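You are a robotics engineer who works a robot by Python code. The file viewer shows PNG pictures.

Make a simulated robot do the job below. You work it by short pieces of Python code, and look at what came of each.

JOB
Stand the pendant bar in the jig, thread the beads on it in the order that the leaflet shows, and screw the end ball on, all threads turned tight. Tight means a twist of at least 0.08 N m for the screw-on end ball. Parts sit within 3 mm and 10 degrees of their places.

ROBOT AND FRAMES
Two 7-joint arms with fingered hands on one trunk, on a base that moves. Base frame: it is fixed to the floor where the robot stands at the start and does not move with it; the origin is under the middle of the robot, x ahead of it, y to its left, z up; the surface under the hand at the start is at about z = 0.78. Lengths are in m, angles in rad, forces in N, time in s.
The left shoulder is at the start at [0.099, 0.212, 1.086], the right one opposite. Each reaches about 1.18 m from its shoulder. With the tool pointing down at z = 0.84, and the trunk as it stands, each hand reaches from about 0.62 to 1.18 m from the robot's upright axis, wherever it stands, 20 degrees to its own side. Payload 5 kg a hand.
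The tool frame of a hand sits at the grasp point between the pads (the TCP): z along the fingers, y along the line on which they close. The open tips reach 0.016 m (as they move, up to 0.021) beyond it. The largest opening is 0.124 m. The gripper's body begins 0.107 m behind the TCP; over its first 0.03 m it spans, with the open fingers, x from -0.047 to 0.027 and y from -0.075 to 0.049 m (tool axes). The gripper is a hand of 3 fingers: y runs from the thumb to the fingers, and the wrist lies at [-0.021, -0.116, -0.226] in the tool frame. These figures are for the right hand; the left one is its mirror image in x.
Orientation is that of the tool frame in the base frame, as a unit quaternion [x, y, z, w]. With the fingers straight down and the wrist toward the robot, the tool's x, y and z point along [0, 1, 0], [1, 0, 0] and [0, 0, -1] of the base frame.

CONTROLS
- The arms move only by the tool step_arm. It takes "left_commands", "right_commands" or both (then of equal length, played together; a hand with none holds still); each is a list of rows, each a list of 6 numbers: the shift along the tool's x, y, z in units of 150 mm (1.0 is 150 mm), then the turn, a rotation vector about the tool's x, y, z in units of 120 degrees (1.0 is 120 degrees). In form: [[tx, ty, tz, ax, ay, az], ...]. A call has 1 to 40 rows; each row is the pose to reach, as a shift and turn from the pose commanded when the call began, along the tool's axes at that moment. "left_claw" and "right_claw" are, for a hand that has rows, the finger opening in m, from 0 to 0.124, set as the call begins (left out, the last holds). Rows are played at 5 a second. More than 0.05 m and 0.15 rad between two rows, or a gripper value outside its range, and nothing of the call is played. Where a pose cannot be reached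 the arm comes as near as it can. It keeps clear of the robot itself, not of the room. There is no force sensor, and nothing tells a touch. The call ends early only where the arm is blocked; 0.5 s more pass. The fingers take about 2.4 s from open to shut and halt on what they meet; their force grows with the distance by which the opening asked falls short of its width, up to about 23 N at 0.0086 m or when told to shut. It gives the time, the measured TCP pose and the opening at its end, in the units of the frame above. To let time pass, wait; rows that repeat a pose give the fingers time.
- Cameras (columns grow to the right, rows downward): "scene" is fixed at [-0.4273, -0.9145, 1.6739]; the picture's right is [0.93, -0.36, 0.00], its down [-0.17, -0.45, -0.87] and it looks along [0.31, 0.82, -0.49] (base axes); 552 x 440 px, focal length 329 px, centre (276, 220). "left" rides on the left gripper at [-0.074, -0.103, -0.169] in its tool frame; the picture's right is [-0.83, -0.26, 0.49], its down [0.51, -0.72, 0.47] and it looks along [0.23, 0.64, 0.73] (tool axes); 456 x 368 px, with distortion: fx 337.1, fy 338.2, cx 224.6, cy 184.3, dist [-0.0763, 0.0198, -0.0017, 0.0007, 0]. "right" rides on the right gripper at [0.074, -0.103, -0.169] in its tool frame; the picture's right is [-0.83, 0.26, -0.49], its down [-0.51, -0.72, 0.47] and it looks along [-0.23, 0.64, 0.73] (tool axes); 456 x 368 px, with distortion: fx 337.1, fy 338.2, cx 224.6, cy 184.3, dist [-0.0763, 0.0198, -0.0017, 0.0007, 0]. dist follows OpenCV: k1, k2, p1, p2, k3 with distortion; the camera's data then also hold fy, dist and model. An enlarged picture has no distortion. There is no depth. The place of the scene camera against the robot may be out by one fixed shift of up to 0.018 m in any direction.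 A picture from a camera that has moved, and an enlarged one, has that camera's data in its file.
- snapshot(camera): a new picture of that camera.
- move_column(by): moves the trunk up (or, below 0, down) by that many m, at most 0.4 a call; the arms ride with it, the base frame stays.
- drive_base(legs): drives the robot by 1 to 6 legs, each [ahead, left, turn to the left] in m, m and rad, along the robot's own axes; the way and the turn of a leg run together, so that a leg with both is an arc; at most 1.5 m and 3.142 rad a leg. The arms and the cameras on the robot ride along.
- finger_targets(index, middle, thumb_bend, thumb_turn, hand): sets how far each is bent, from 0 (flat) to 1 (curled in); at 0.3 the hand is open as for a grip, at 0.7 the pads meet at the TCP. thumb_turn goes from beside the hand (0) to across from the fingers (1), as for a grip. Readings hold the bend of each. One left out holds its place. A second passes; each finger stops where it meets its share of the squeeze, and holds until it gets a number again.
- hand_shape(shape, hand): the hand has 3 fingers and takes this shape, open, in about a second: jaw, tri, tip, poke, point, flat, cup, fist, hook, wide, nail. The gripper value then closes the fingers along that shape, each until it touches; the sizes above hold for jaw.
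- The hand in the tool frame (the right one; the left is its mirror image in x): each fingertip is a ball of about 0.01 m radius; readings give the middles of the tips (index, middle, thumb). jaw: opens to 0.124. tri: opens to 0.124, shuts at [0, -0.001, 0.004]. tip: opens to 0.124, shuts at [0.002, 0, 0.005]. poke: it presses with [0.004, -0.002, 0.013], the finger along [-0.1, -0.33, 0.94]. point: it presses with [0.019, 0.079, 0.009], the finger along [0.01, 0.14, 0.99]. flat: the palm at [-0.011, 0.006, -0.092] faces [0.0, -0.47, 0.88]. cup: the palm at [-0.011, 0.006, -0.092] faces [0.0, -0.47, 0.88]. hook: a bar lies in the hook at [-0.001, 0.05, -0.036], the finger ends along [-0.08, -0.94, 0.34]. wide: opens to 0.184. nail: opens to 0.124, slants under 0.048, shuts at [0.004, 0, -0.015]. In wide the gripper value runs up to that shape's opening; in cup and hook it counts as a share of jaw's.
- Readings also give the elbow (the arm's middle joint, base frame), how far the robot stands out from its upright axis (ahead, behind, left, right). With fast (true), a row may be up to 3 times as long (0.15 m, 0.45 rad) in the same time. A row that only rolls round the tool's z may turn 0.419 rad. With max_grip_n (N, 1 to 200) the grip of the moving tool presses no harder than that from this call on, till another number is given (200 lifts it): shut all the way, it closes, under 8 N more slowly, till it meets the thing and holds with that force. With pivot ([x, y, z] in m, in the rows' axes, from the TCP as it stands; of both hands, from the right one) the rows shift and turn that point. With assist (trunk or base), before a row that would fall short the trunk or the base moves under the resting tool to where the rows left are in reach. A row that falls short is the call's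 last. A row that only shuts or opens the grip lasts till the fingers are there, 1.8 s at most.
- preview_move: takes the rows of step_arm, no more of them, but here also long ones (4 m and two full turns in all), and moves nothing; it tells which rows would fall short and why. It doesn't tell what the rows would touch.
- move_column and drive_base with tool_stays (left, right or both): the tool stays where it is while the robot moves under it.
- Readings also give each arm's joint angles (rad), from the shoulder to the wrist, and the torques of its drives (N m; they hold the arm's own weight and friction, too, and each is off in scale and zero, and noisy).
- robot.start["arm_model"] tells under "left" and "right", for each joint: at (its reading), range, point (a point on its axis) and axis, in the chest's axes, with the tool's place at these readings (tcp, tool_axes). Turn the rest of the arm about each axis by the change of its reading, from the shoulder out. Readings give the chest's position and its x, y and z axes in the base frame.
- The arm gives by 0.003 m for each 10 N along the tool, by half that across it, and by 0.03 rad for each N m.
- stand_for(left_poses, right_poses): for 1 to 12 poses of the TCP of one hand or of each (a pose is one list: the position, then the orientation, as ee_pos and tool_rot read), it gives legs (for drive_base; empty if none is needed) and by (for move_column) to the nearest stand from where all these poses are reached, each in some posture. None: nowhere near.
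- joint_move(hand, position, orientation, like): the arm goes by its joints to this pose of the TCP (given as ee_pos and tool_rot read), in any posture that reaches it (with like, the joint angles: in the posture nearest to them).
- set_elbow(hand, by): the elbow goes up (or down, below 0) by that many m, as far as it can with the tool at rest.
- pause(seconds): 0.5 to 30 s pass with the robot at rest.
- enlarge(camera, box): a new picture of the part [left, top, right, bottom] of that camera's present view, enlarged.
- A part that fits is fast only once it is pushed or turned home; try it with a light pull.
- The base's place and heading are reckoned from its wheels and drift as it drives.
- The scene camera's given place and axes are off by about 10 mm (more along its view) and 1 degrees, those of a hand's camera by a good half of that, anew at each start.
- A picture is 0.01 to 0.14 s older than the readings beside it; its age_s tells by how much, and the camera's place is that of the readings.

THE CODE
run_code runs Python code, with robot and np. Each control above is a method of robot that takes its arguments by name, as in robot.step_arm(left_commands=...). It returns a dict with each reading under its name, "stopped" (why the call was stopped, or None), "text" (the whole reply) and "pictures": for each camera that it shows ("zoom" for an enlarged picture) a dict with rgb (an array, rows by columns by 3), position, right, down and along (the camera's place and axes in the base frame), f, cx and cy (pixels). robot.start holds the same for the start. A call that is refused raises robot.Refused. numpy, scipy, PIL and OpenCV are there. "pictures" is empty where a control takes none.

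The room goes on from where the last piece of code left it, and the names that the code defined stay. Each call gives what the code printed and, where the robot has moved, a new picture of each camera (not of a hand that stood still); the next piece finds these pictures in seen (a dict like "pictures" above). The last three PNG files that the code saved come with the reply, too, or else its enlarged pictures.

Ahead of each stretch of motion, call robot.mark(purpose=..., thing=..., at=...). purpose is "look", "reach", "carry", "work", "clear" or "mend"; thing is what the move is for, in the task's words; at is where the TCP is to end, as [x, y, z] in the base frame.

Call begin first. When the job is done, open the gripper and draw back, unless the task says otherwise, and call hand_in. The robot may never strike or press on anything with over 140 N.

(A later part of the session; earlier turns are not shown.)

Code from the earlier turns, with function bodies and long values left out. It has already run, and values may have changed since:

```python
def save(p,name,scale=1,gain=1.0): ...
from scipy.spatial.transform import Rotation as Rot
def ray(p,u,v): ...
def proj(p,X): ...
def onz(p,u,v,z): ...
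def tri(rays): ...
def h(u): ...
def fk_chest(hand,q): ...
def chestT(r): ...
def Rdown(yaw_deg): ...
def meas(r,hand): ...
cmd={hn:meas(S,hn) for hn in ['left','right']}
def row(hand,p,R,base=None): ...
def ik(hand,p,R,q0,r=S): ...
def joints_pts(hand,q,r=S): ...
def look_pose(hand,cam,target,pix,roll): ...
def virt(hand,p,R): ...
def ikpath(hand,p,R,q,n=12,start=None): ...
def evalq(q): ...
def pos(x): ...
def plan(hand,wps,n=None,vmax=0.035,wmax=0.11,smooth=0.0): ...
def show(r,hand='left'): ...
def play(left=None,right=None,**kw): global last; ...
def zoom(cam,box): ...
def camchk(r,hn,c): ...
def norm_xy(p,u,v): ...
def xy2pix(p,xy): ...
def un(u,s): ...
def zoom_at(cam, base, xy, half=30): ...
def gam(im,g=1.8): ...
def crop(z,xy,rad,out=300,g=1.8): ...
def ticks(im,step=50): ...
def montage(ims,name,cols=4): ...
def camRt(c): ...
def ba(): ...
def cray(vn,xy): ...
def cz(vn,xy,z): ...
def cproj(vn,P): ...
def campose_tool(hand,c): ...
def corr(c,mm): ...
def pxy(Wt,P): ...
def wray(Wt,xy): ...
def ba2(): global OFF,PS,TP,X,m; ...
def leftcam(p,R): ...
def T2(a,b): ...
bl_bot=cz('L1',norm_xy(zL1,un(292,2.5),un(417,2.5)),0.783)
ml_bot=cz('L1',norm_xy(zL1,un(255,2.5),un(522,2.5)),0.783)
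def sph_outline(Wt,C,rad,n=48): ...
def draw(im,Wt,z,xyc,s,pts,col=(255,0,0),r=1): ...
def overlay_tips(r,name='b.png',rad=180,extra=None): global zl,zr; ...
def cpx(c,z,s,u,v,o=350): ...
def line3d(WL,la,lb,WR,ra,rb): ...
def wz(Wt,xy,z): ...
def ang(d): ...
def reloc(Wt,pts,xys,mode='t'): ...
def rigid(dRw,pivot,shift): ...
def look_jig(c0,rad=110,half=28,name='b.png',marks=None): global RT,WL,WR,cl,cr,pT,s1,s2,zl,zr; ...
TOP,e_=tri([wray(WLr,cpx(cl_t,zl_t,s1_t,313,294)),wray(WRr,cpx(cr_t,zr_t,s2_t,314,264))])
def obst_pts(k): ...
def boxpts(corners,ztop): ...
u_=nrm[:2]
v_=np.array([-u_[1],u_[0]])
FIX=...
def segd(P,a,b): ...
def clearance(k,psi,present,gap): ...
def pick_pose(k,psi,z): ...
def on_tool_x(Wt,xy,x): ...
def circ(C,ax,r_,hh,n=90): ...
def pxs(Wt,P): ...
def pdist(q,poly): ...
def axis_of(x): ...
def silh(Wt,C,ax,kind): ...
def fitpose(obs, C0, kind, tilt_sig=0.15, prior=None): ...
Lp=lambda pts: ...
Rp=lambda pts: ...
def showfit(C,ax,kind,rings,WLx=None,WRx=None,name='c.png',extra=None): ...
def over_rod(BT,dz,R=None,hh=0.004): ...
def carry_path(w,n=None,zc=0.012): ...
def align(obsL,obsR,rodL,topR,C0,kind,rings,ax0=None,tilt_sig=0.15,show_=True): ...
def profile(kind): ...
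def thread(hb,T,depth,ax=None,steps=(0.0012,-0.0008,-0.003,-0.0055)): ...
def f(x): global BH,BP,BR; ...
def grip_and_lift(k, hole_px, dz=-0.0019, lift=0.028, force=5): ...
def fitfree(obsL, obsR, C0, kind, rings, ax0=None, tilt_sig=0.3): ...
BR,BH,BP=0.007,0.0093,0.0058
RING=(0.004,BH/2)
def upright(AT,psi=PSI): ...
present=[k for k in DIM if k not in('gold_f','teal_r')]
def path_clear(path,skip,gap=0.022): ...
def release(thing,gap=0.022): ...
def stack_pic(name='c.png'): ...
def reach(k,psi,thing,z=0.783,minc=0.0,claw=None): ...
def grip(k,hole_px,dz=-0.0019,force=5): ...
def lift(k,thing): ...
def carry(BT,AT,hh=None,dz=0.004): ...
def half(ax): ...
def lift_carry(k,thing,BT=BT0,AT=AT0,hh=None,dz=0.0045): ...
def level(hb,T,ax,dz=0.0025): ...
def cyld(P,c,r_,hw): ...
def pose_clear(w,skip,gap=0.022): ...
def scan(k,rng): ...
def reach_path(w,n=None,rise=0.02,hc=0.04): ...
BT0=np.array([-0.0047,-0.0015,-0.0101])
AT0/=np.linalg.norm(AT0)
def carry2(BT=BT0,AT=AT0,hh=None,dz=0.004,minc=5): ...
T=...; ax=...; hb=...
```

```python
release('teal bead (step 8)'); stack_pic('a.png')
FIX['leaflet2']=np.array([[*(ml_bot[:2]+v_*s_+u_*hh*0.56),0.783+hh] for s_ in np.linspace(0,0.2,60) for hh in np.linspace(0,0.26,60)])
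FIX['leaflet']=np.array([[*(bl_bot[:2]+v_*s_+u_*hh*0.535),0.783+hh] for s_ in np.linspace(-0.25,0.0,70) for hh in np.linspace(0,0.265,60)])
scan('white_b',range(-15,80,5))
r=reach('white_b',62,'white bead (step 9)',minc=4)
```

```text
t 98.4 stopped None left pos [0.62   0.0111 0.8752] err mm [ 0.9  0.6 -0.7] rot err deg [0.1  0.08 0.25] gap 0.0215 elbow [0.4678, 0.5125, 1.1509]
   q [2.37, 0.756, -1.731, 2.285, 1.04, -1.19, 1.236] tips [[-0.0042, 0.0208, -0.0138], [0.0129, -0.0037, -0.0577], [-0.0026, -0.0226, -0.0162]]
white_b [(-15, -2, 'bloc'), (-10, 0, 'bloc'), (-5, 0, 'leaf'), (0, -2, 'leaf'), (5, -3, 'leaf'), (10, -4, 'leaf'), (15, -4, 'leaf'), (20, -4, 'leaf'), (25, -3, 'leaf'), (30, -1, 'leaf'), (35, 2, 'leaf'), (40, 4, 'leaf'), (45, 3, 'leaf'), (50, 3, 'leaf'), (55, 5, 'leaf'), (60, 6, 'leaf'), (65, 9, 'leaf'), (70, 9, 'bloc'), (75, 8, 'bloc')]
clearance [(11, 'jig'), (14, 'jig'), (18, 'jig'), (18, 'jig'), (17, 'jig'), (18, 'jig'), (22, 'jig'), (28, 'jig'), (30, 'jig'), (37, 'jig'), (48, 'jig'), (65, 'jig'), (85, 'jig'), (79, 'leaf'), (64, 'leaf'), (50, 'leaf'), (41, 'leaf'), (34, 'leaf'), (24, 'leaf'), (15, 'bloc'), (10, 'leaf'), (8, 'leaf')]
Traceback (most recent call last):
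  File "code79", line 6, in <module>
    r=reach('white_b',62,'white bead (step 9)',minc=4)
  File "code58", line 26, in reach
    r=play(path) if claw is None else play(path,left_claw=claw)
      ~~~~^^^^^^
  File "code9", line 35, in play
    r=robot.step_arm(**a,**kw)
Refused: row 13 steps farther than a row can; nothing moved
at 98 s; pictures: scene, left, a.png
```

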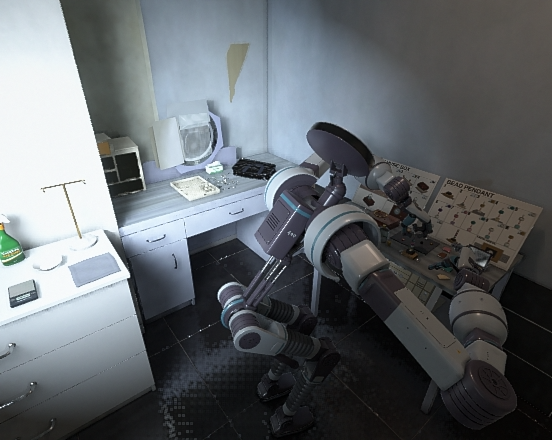

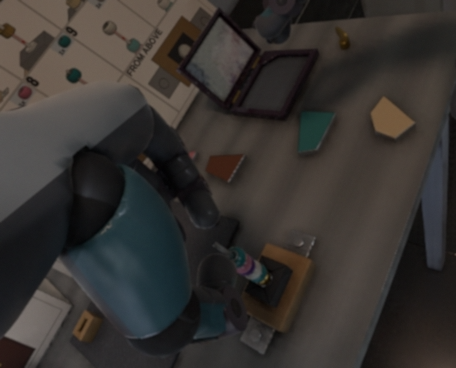

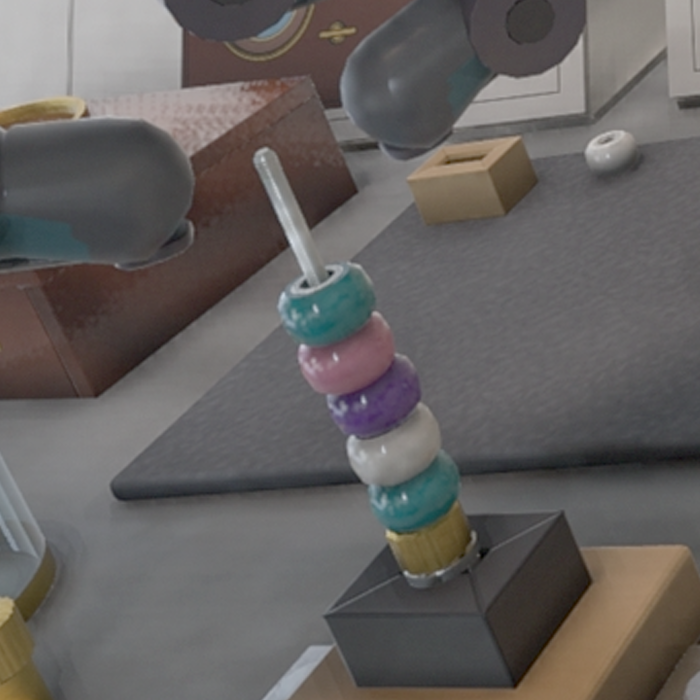

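```python
_plan=plan
def plan(hand,wps,n=None,**kw):
    path=_plan(hand,wps,n=n,**kw)
    while True:
        seq=[cmd[hand]]+path
        dp=max(np.linalg.norm(a[0]-b[0]) for a,b in zip(seq,seq[1:])); da=max(Rot.from_matrix(a[1].T@b[1]).magnitude() for a,b in zip(seq,seq[1:]))
        if dp<0.047 and da<0.145: return path
        path=_plan(hand,wps,n=len(path)+1,**kw)
def reach_path(w,n=None,rise=0.02,hc=0.04):
    p0,Ra=cmd['left']; p1,R1_=w; d=(p1-p0)*[1,1,0]; L=np.linalg.norm(d)
    rv=Rot.from_matrix(R1_@Ra.T).as_rotvec(); Rm=lambda t: Rot.from_rotvec(rv*t).as_matrix()@Ra
    big=np.linalg.norm(rv)>0.6
    a=p0+[0,0,rise]+d/L*0.003
    f=min(0.085/L,0.75)
    b=p0+d*f; b[2]=p0[2]+rise
    c=p1+[0,0,0.05 if big else hc]-d/L*0.003
    return plan('left',[(a,Rm(0.06 if big else 0.03)),(b,Rm(f)),(c,R1_),(p1,R1_)],n=n,wmax=0.12)
r=reach('white_b',63,'white bead (step 9)',minc=4)
```

```text
clearance [(11, 'jig'), (13, 'jig'), (18, 'jig'), (18, 'jig'), (17, 'jig'), (18, 'jig'), (23, 'jig'), (31, 'jig'), (35, 'jig'), (42, 'jig'), (50, 'jig'), (62, 'jig'), (76, 'jig'), (89, 'leaf'), (76, 'leaf'), (65, 'leaf'), (53, 'leaf'), (44, 'leaf'), (37, 'leaf'), (30, 'leaf'), (21, 'bloc'), (13, 'bloc'), (10, 'leaf'), (9, 'leaf')]
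t 103.5 stopped None left pos [0.7675 0.1451 0.7833] err mm [ 2.1  0.2 -0.7] rot err deg [ 0.03  0.11 -0.18] gap 0.0216 elbow [0.5212, 0.4349, 1.1462]
   q [2.358, 0.555, -1.948, 1.817, 1.175, -1.716, 2.365] tips [[-0.0042, 0.0208, -0.0138], [0.0129, -0.0037, -0.0577], [-0.0026, -0.0226, -0.0162]]
at 104 s; pictures: scene, left, b.png
```

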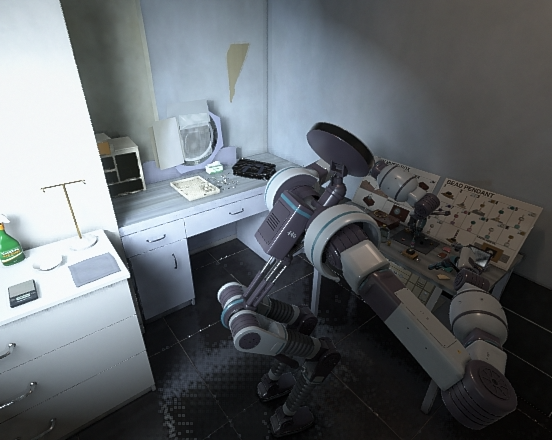

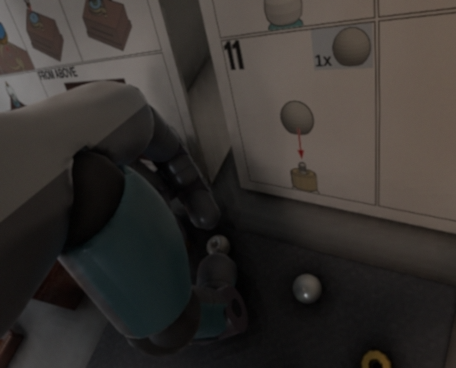

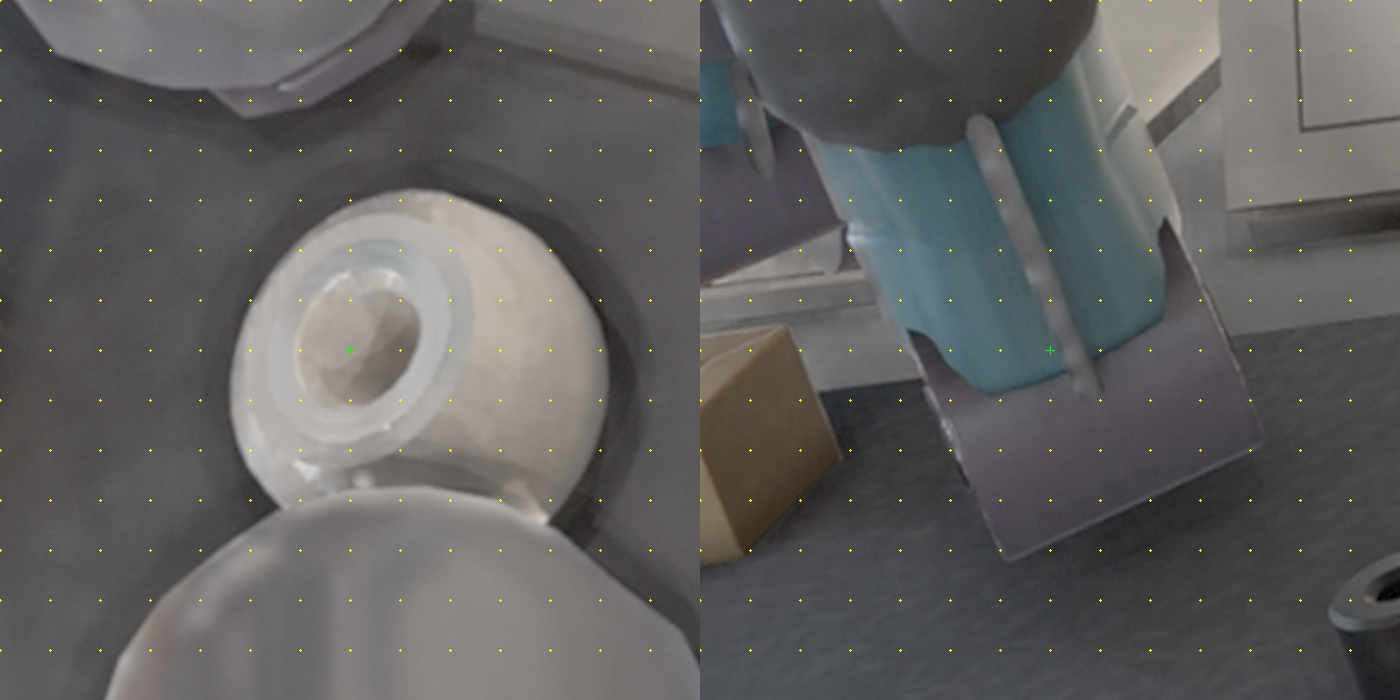

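```python
grip('white_b',(359,338),dz=-0.003); lift('white_b','white bead (step 9)')
```

```text
offset in pinch mm [-1.28 -1.04  0.  ]
t 104.0 stopped None left pos [0.7673 0.1432 0.7809] err mm [ 1.3 -0.2 -0.1] rot err deg [ 0.11 -0.03 -0.18] gap 0.022 elbow [0.5202, 0.435, 1.1416]
   q [2.353, 0.552, -1.948, 1.815, 1.171, -1.714, 2.367] tips [[-0.0042, 0.0208, -0.0138], [0.0129, -0.0037, -0.0577], [-0.0026, -0.0226, -0.0162]]
t 105.5 stopped None left pos [0.7671 0.143  0.7813] err mm [ 1.1 -0.4  0.3] rot err deg [ 0.08 -0.14 -0.18] gap 0.0053 elbow [0.5202, 0.435, 1.1416]
   q [2.353, 0.552, -1.948, 1.815, 1.171, -1.714, 2.367] tips [[-0.0064, 0.0121, -0.0142], [0.0137, -0.0047, -0.0629], [-0.0015, -0.0161, -0.0165]]
t 106.7 stopped None left pos [0.7673 0.1437 0.807 ] err mm [ 1.3  0.3 -1. ] rot err deg [-0.    0.   -0.18] gap 0.0048 elbow [0.5161, 0.4382, 1.1512]
   q [2.377, 0.56, -1.92, 1.822, 1.192, -1.742, 2.346] tips [[-0.0064, 0.0121, -0.0142], [0.0124, -0.0037, -0.0681], [-0.0015, -0.0161, -0.0165]]
at 107 s; pictures: scene, left, b.png
```

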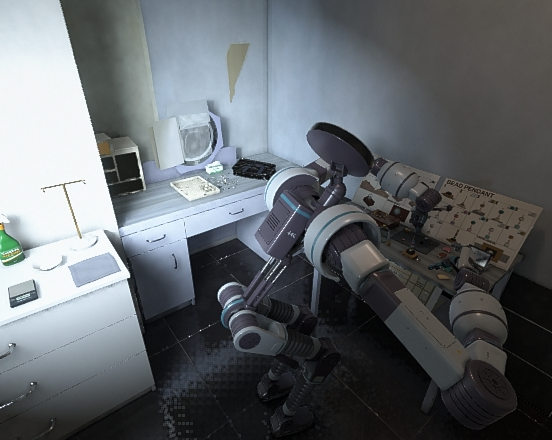

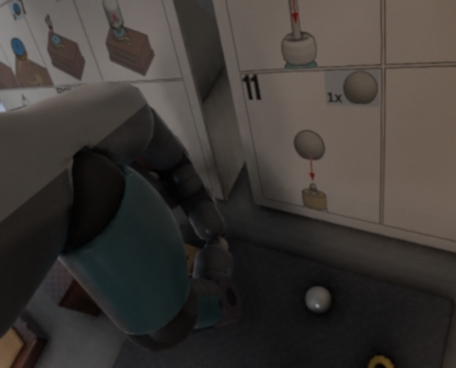

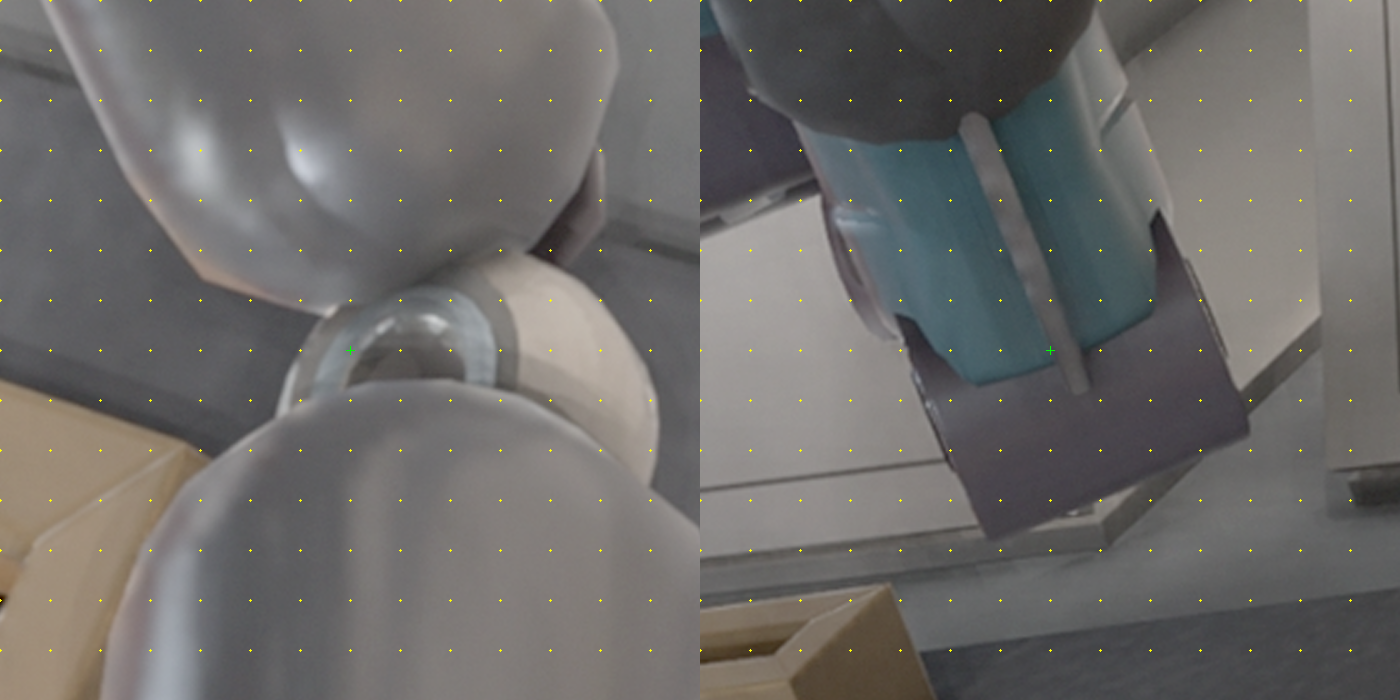

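```python
present.remove('white_b'); carry2(BT=np.array([-0.0051,-0.0011,-0.0098]),AT=np.array([0.0,-0.02,-0.9998]))
```

```text
[(24, 'bloc'), (33, 'leaf'), (42, 'leaf'), (54, 'leaf'), (64, 'leaf'), (69, 'leaf'), (76, 'leaf'), (85, 'leaf'), (95, 'leaf'), (94, 'jig'), (83, 'jig'), (72, 'jig'), (62, 'jig'), (54, 'jig'), (45, 'jig'), (35, 'jig'), (24, 'jig'), (17, 'jig'), (14, 'jig'), (12, 'jig'), (9, 'jig')]
t 111.3 stopped None left pos [0.6203 0.0099 0.8878] err mm [ 1.2 -0.4 -1.1] rot err deg [-0.04  0.2   0.25] gap 0.0053 elbow [0.4621, 0.5056, 1.1935]
   q [2.478, 0.735, -1.831, 2.274, 1.089, -1.133, 1.262] tips [[-0.0064, 0.0121, -0.0142], [0.0123, -0.0035, -0.0688], [-0.0037, -0.0156, -0.0162]]
at 111 s; pictures: scene, left, b.png
```

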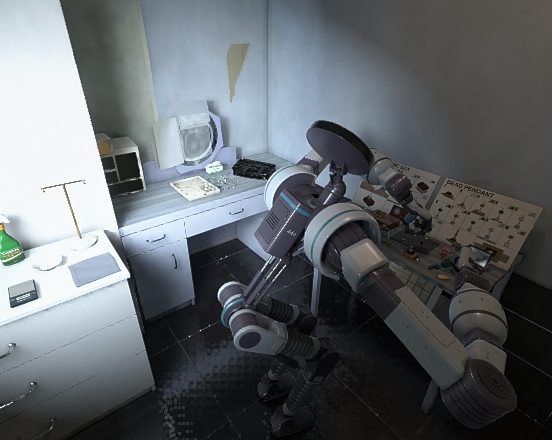

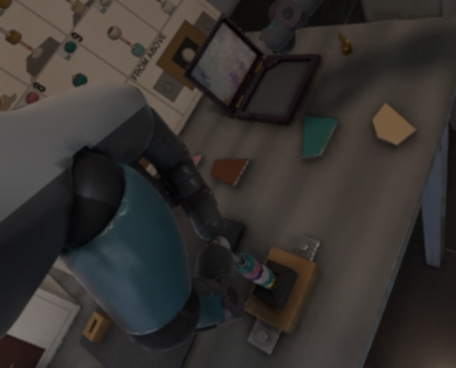

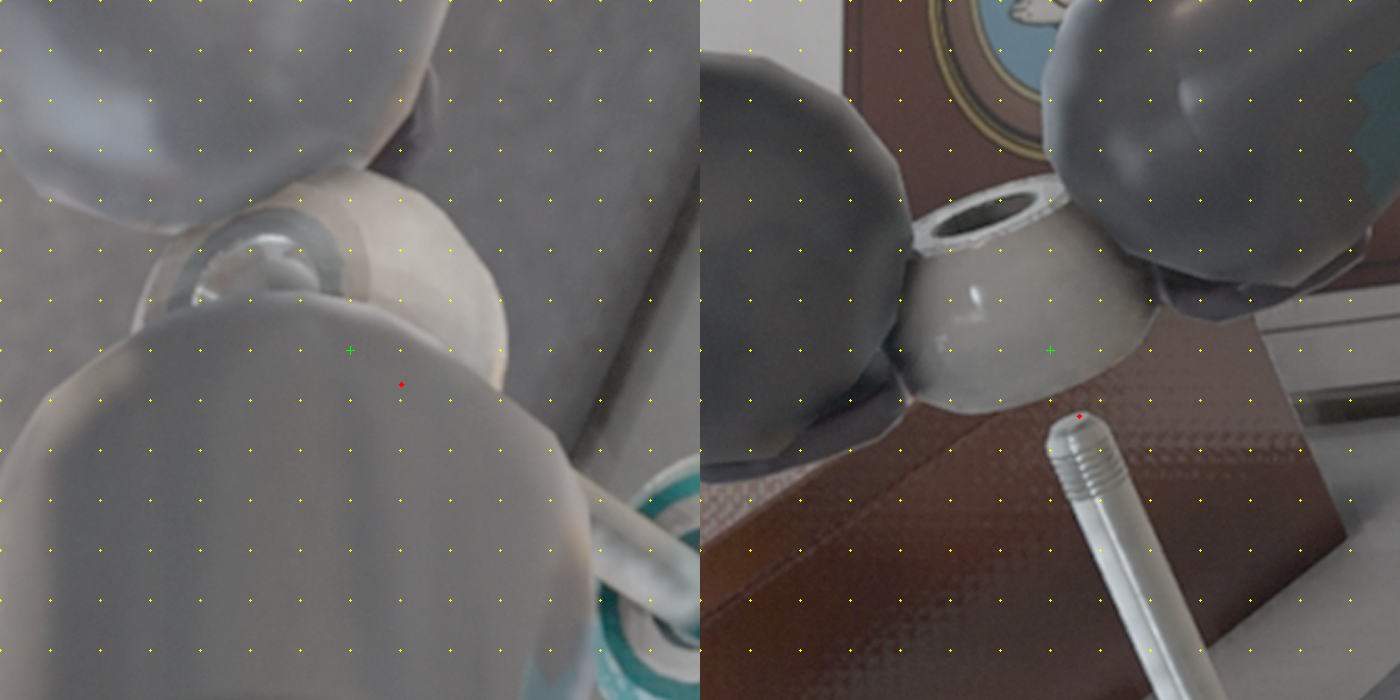

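```python
C,ax,hb,T=align([(RING,[(166,312),(186,258),(226,219),(275,206),(322,227),(341,268),(341,295)]),('sil',[(131,332),(148,278),(183,231),(375,172),(437,208),(488,268),(508,335),(501,392)])],
   [(RING,[(914,236),(942,212),(985,192),(1035,179),(1055,190),(1025,218),(975,243),(925,254)]),('sil',[(897,362),(922,400),(972,414),(1025,405),(1085,382),(1136,347),(1160,305),(1055,174)])],
   [(598,532),(650,566)],(1076,418),TOP+[0,0,0.0085],'bead',[RING])
if np.linalg.norm((hb-T)[:2])<0.003 and ax[2]>0.995:
    r=thread(hb,T,0.009,ax=half(ax),steps=(0.0022,0.0006,-0.002,-0.0055))
    look_jig(TOP+[0,0,-0.003],140,marks=np.array([TOP]))
```

```text
rms 0.16 sd [0.13 0.1  0.06 0.02 0.02 0.1  0.07] left shift [-0.42 -0.94] top-TOP [-0.18  0.07 -0.05]
hole bottom - rod top (mm) base [ 0.11 -0.12  2.96] tool [-0.06  0.09 -2.97] axis [-0.028  0.026  0.999] tilt 2.2
t 112.7 stopped None left pos [0.6201 0.0104 0.8777] err mm [ 1.2 -0.1  0.7] rot err deg [-0.04 -0.27 -0.17] gap 0.0053 elbow [0.4627, 0.5018, 1.1856]
   q [2.463, 0.73, -1.84, 2.271, 1.075, -1.131, 1.253] tips [[-0.0064, 0.0121, -0.0142], [0.0123, -0.0035, -0.0688], [-0.0037, -0.0156, -0.0162]]
at 113 s; pictures: scene, left, c.png, b.png
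```

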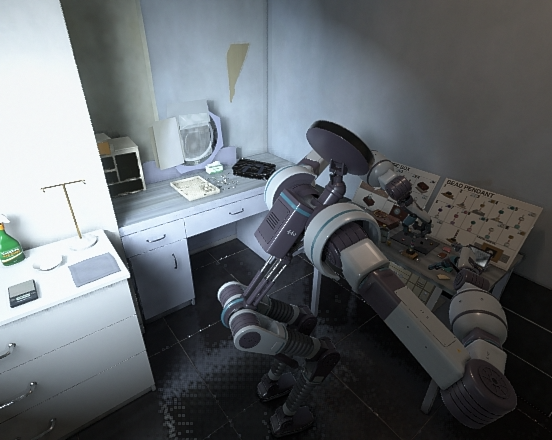

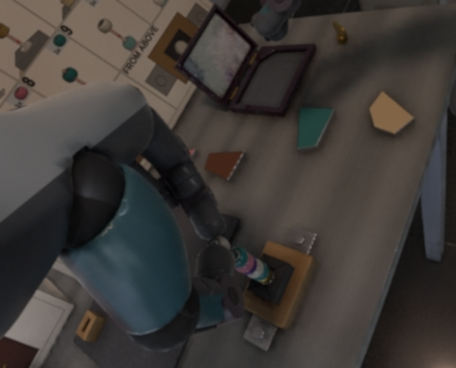

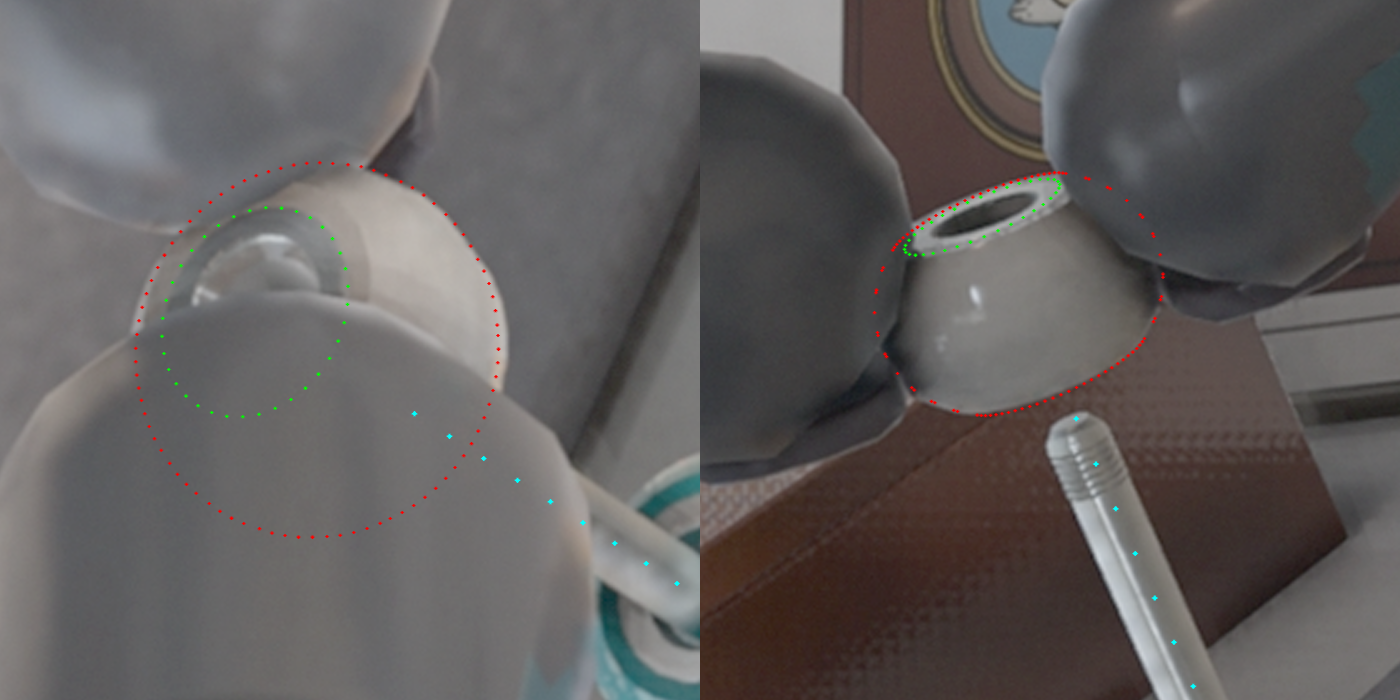

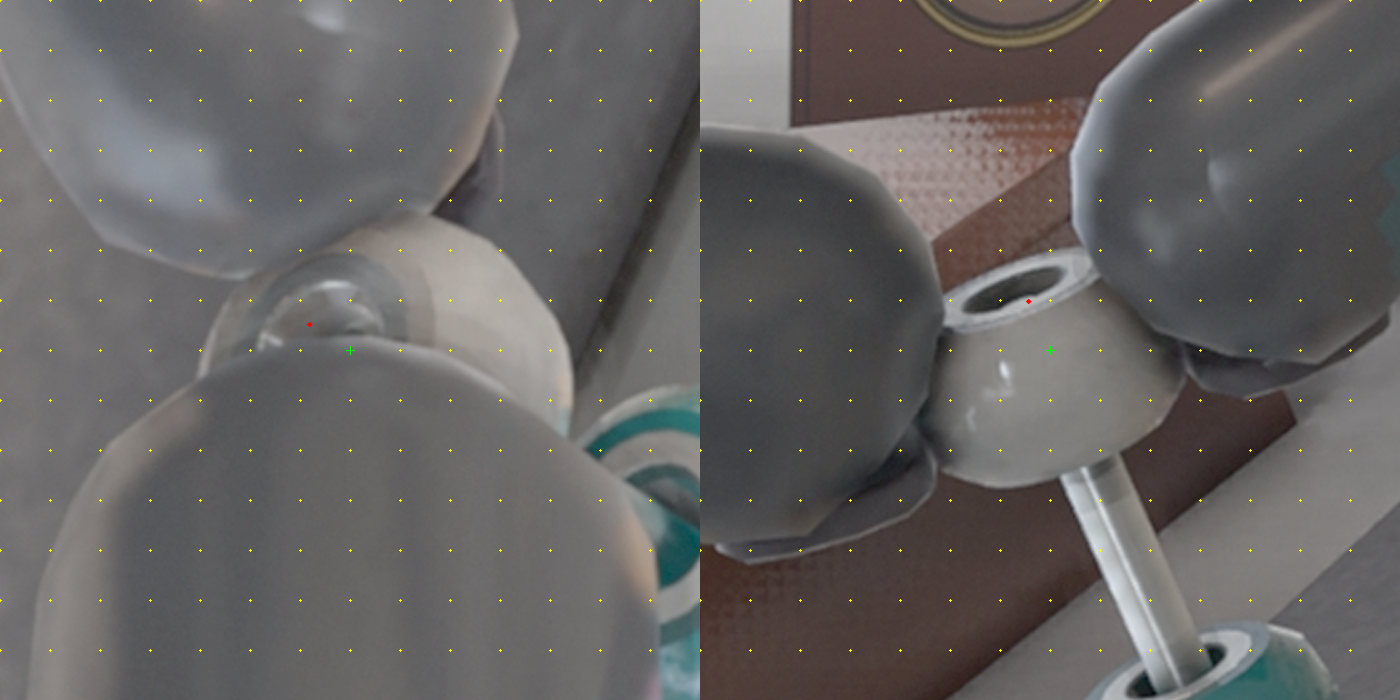

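```python
release('white bead (step 9)'); stack_pic('a.png')
FIX['stack']=np.array([[TOP[0]+0.007*np.cos(t),TOP[1]+0.007*np.sin(t),zz_] for t in np.linspace(0,6.28,12) for zz_ in np.linspace(0.82,0.874,8)])
r=reach('gold_r',6,'gold spacer bead (step 10)',minc=4)
```

```text
t 114.0 stopped None left pos [0.6201 0.0104 0.8777] err mm [ 1.2 -0.1  0.7] rot err deg [-0.04 -0.27 -0.17] gap 0.0218 elbow [0.4627, 0.5018, 1.1856]
   q [2.463, 0.731, -1.838, 2.271, 1.075, -1.131, 1.253] tips [[-0.0058, 0.0209, -0.0138], [0.0132, -0.0051, -0.0568], [-0.0034, -0.0221, -0.0159]]
clearance [(12, 'jig'), (19, 'jig'), (16, 'jig'), (23, 'jig'), (33, 'jig'), (50, 'jig'), (66, 'stac'), (57, 'blac'), (36, 'blac'), (22, 'blac'), (13, 'blac'), (10, 'blac')]
t 116.8 stopped None left pos [0.7761 0.042  0.7832] err mm [ 1.2  0.3 -0.8] rot err deg [ 0.32  0.02 -0.25] gap 0.0221 elbow [0.5124, 0.4502, 1.1356]
   q [2.307, 0.586, -1.911, 1.908, 0.892, -1.243, 1.616] tips [[-0.0058, 0.0209, -0.0138], [0.0132, -0.0051, -0.0568], [-0.0034, -0.0221, -0.0159]]
at 117 s; pictures: scene, left, a.png, b.png
```

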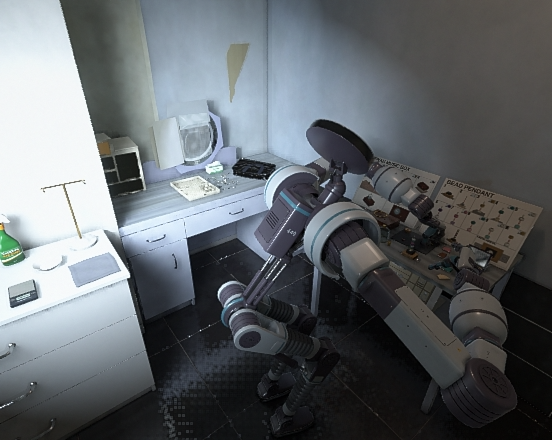

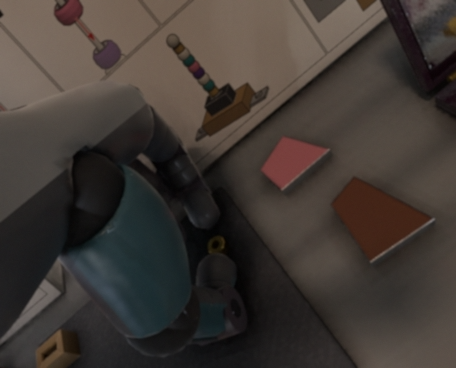

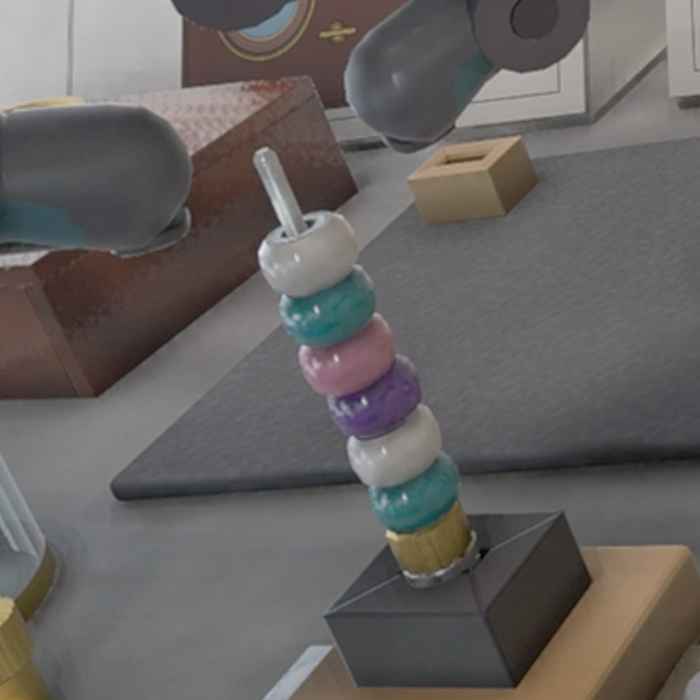

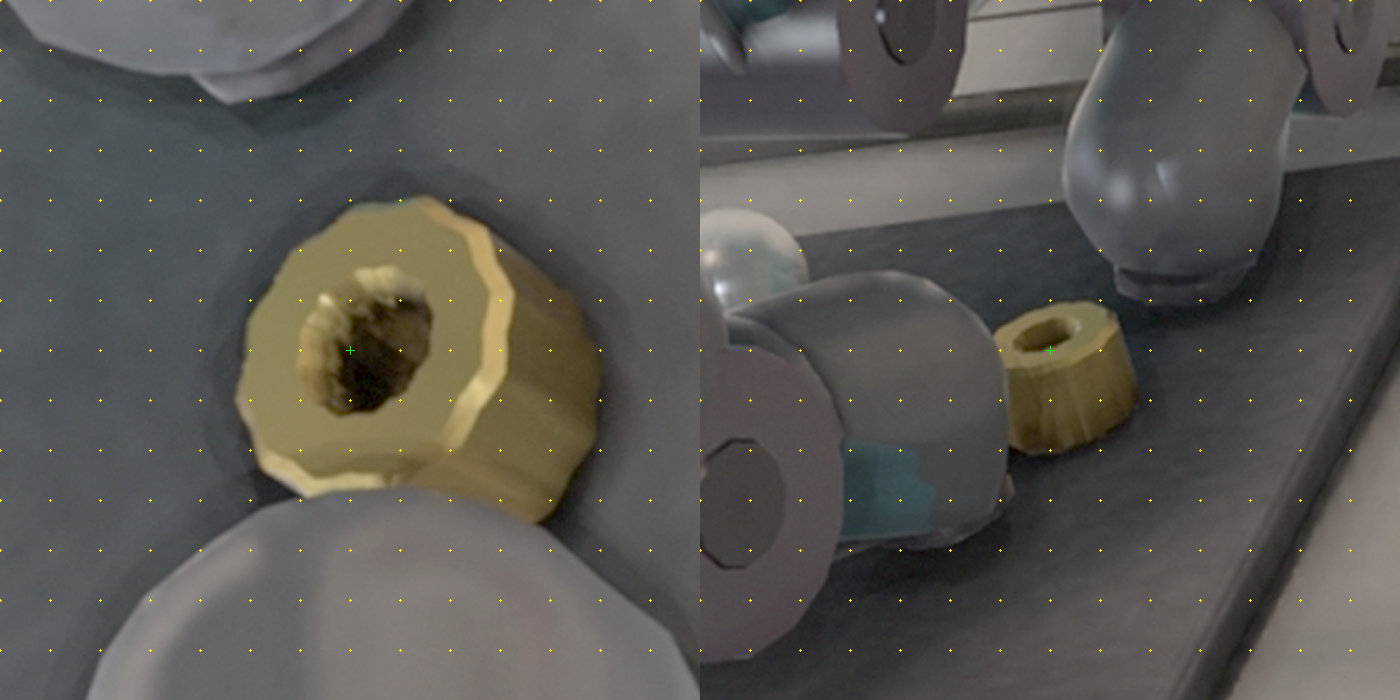

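```python
grip('gold_r',(366,341),dz=-0.003); lift('gold_r','gold spacer bead (step 10)')
```

```text
offset in pinch mm [-1.17 -0.74  0.  ]
t 117.3 stopped None left pos [0.7772 0.04   0.7808] err mm [ 2.9 -0.5 -0.2] rot err deg [ 0.17 -0.15 -0.25] gap 0.0225 elbow [0.5146, 0.4472, 1.134]
   q [2.304, 0.585, -1.911, 1.906, 0.887, -1.243, 1.62] tips [[-0.0048, 0.0215, -0.0145], [0.0132, -0.0051, -0.0568], [-0.0034, -0.0221, -0.0159]]
t 118.6 stopped None left pos [0.7764 0.04   0.782 ] err mm [ 2.1 -0.5  1. ] rot err deg [ 0.16  0.01 -0.25] gap 0.007 elbow [0.5116, 0.449, 1.1341]
   q [2.304, 0.585, -1.911, 1.906, 0.888, -1.243, 1.62] tips [[-0.0059, 0.0129, -0.0152], [0.0127, -0.004, -0.0604], [-0.0034, -0.0145, -0.0172]]
t 119.8 stopped None left pos [0.7762 0.0409 0.8071] err mm [ 1.9  0.4 -0.9] rot err deg [ 0.25 -0.07 -0.25] gap 0.0036 elbow [0.5063, 0.4498, 1.1504]
   q [2.361, 0.592, -1.901, 1.923, 0.942, -1.258, 1.602] tips [[-0.0056, 0.0112, -0.0136], [0.0127, -0.0032, -0.0691], [-0.0034, -0.0145, -0.0172]]
at 120 s; pictures: scene, left, b.png
```

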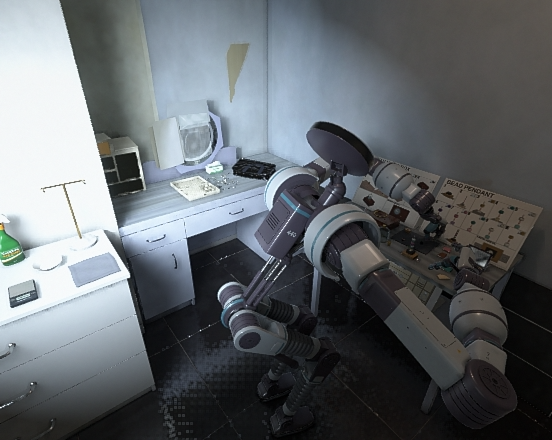

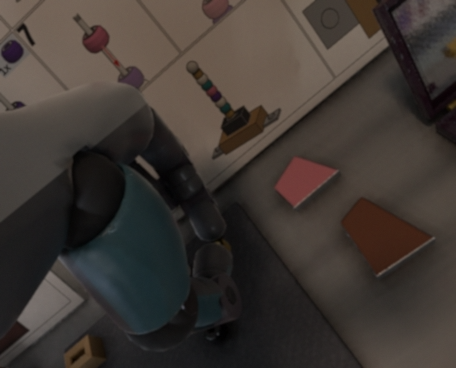

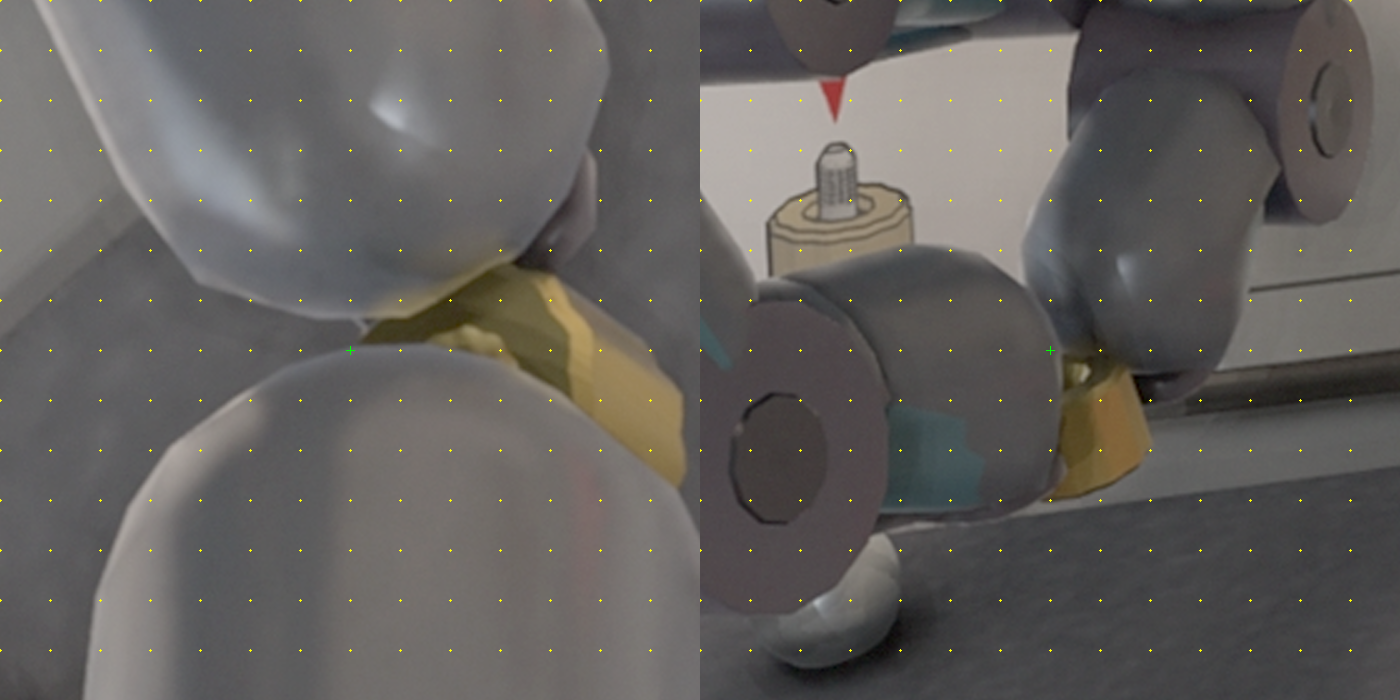

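```python
present.remove('gold_r'); carry2(BT=np.array([-0.0058,-0.0014,-0.007]),AT=np.array([-0.015,-0.005,-0.9999]),hh=0.004)
```

```text
[(33, 'blac'), (49, 'blac'), (65, 'leaf'), (80, 'leaf'), (82, 'stac'), (59, 'jig'), (40, 'jig'), (29, 'jig'), (17, 'jig'), (14, 'jig'), (11, 'jig')]
t 122.4 stopped None left pos [0.62   0.0111 0.8897] err mm [ 0.2  0.4 -1.3] rot err deg [ 0.29 -0.03  0.09] gap 0.0031 elbow [0.4601, 0.5104, 1.1864]
   q [2.452, 0.747, -1.817, 2.281, 1.061, -1.127, 1.262] tips [[-0.0056, 0.0112, -0.0136], [0.0127, -0.0032, -0.0691], [-0.0025, -0.0158, -0.0165]]
at 122 s; pictures: scene, left, b.png
```

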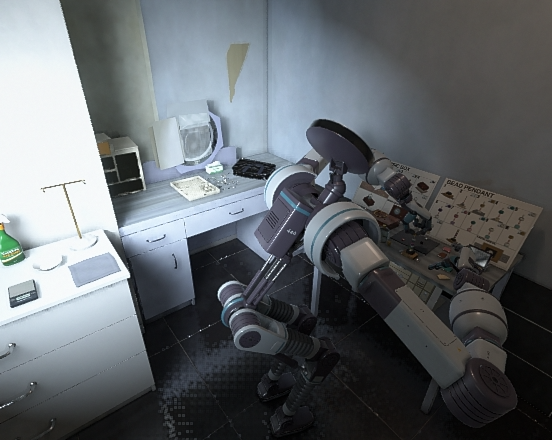

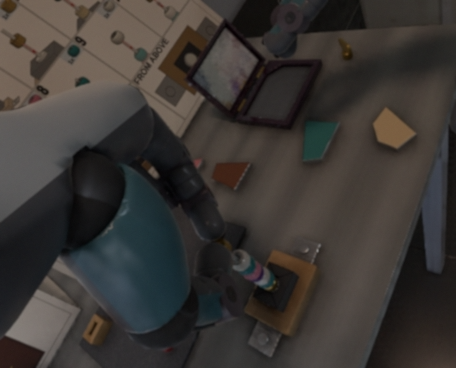

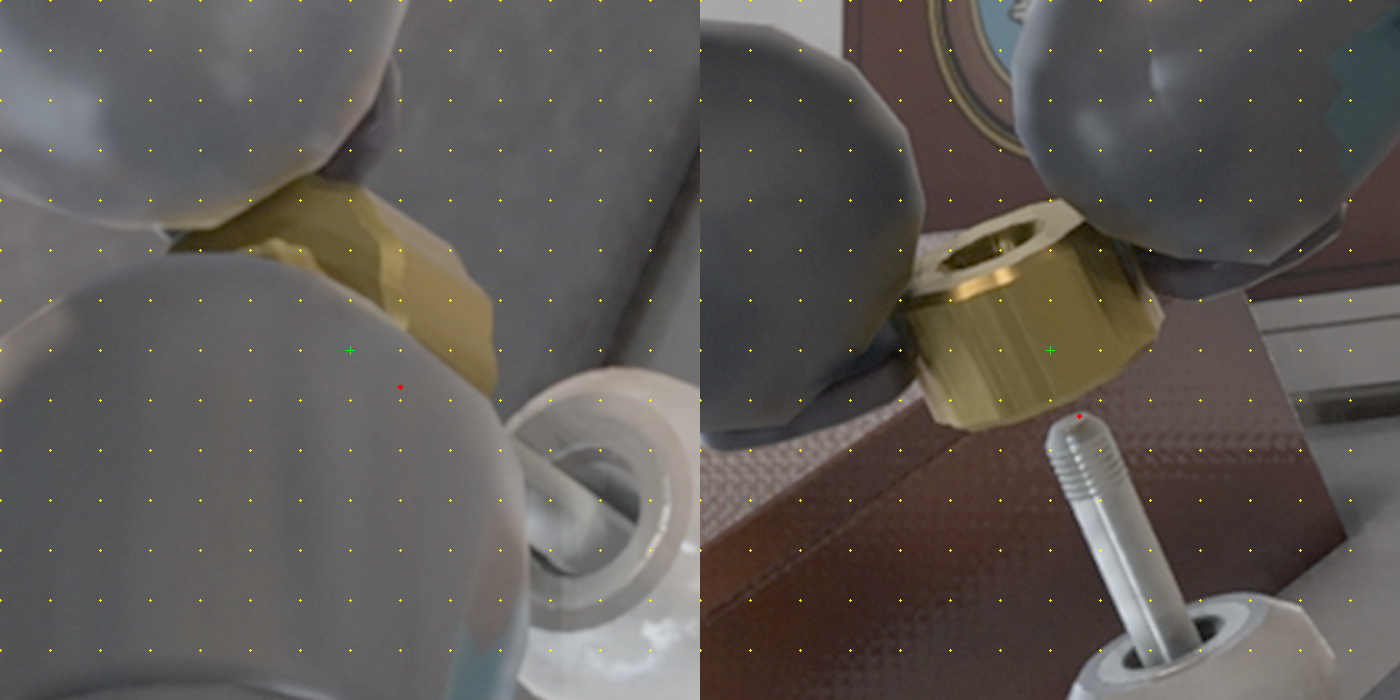

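```python
GH=(0.0025,0.0039); GT=(0.0055,0.0039)
def profile(kind):
    if kind=='gold': return [(0.0055,0.0039),(0.0059,0.0034),(0.0059,-0.0034),(0.0055,-0.0039)]
    if kind=='bead': return [(BR-BP+BP*np.cos(a),BP*np.sin(a)) for a in np.linspace(-np.arcsin(BH/2/BP),np.arcsin(BH/2/BP),11)]
C,ax,hb,T=align([(GT,[(342,190),(380,245),(383,298)]),(GH,[(278,238),(313,256)]),('sil',[(405,215),(458,258),(491,305),(495,385)])],
   [(GH,[(938,267),(967,240),(1010,222),(1046,227),(1017,254),(967,271)]),(GT,[(955,287),(1012,268),(1052,251),(1085,220),(1057,200),(995,215)]),('sil',[(935,420),(968,431),(1025,421),(1085,397),(1135,363),(1163,322),(1150,285)])],
   [(555,511),(590,535)],(1076,419),TOP+[0,0,0.0075],'gold',[GH,GT])
if np.linalg.norm((hb-T)[:2])<0.003 and ax[2]>0.995:
    r=thread(hb,T,0.0095,ax=half(ax),steps=(0.0018,0.0,-0.0028,-0.0063))
    look_jig(TOP+[0,0,-0.004],140,marks=np.array([TOP]))
```

```text
rms 0.20 sd [0.12 0.11 0.08 0.02 0.02 0.2  0.14] left shift [ 0.42 -0.19] top-TOP [-0.2   0.06 -0.09]
hole bottom - rod top (mm) base [-0.16  0.08  2.83] tool [-0.04 -0.19 -2.83] axis [-0.011  0.007  1.   ] tilt 0.8
t 123.8 stopped None left pos [0.6208 0.0098 0.877 ] err mm [ 0.9 -0.8 -1.7] rot err deg [ 0.09 -0.35  0.09] gap 0.0031 elbow [0.4609, 0.5098, 1.1801]
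   q [2.431, 0.747, -1.824, 2.281, 1.033, -1.124, 1.271] tips [[-0.0056, 0.0112, -0.0136], [0.0127, -0.0032, -0.0691], [-0.0025, -0.0158, -0.0165]]
at 124 s; pictures: scene, left, c.png, b.png
```

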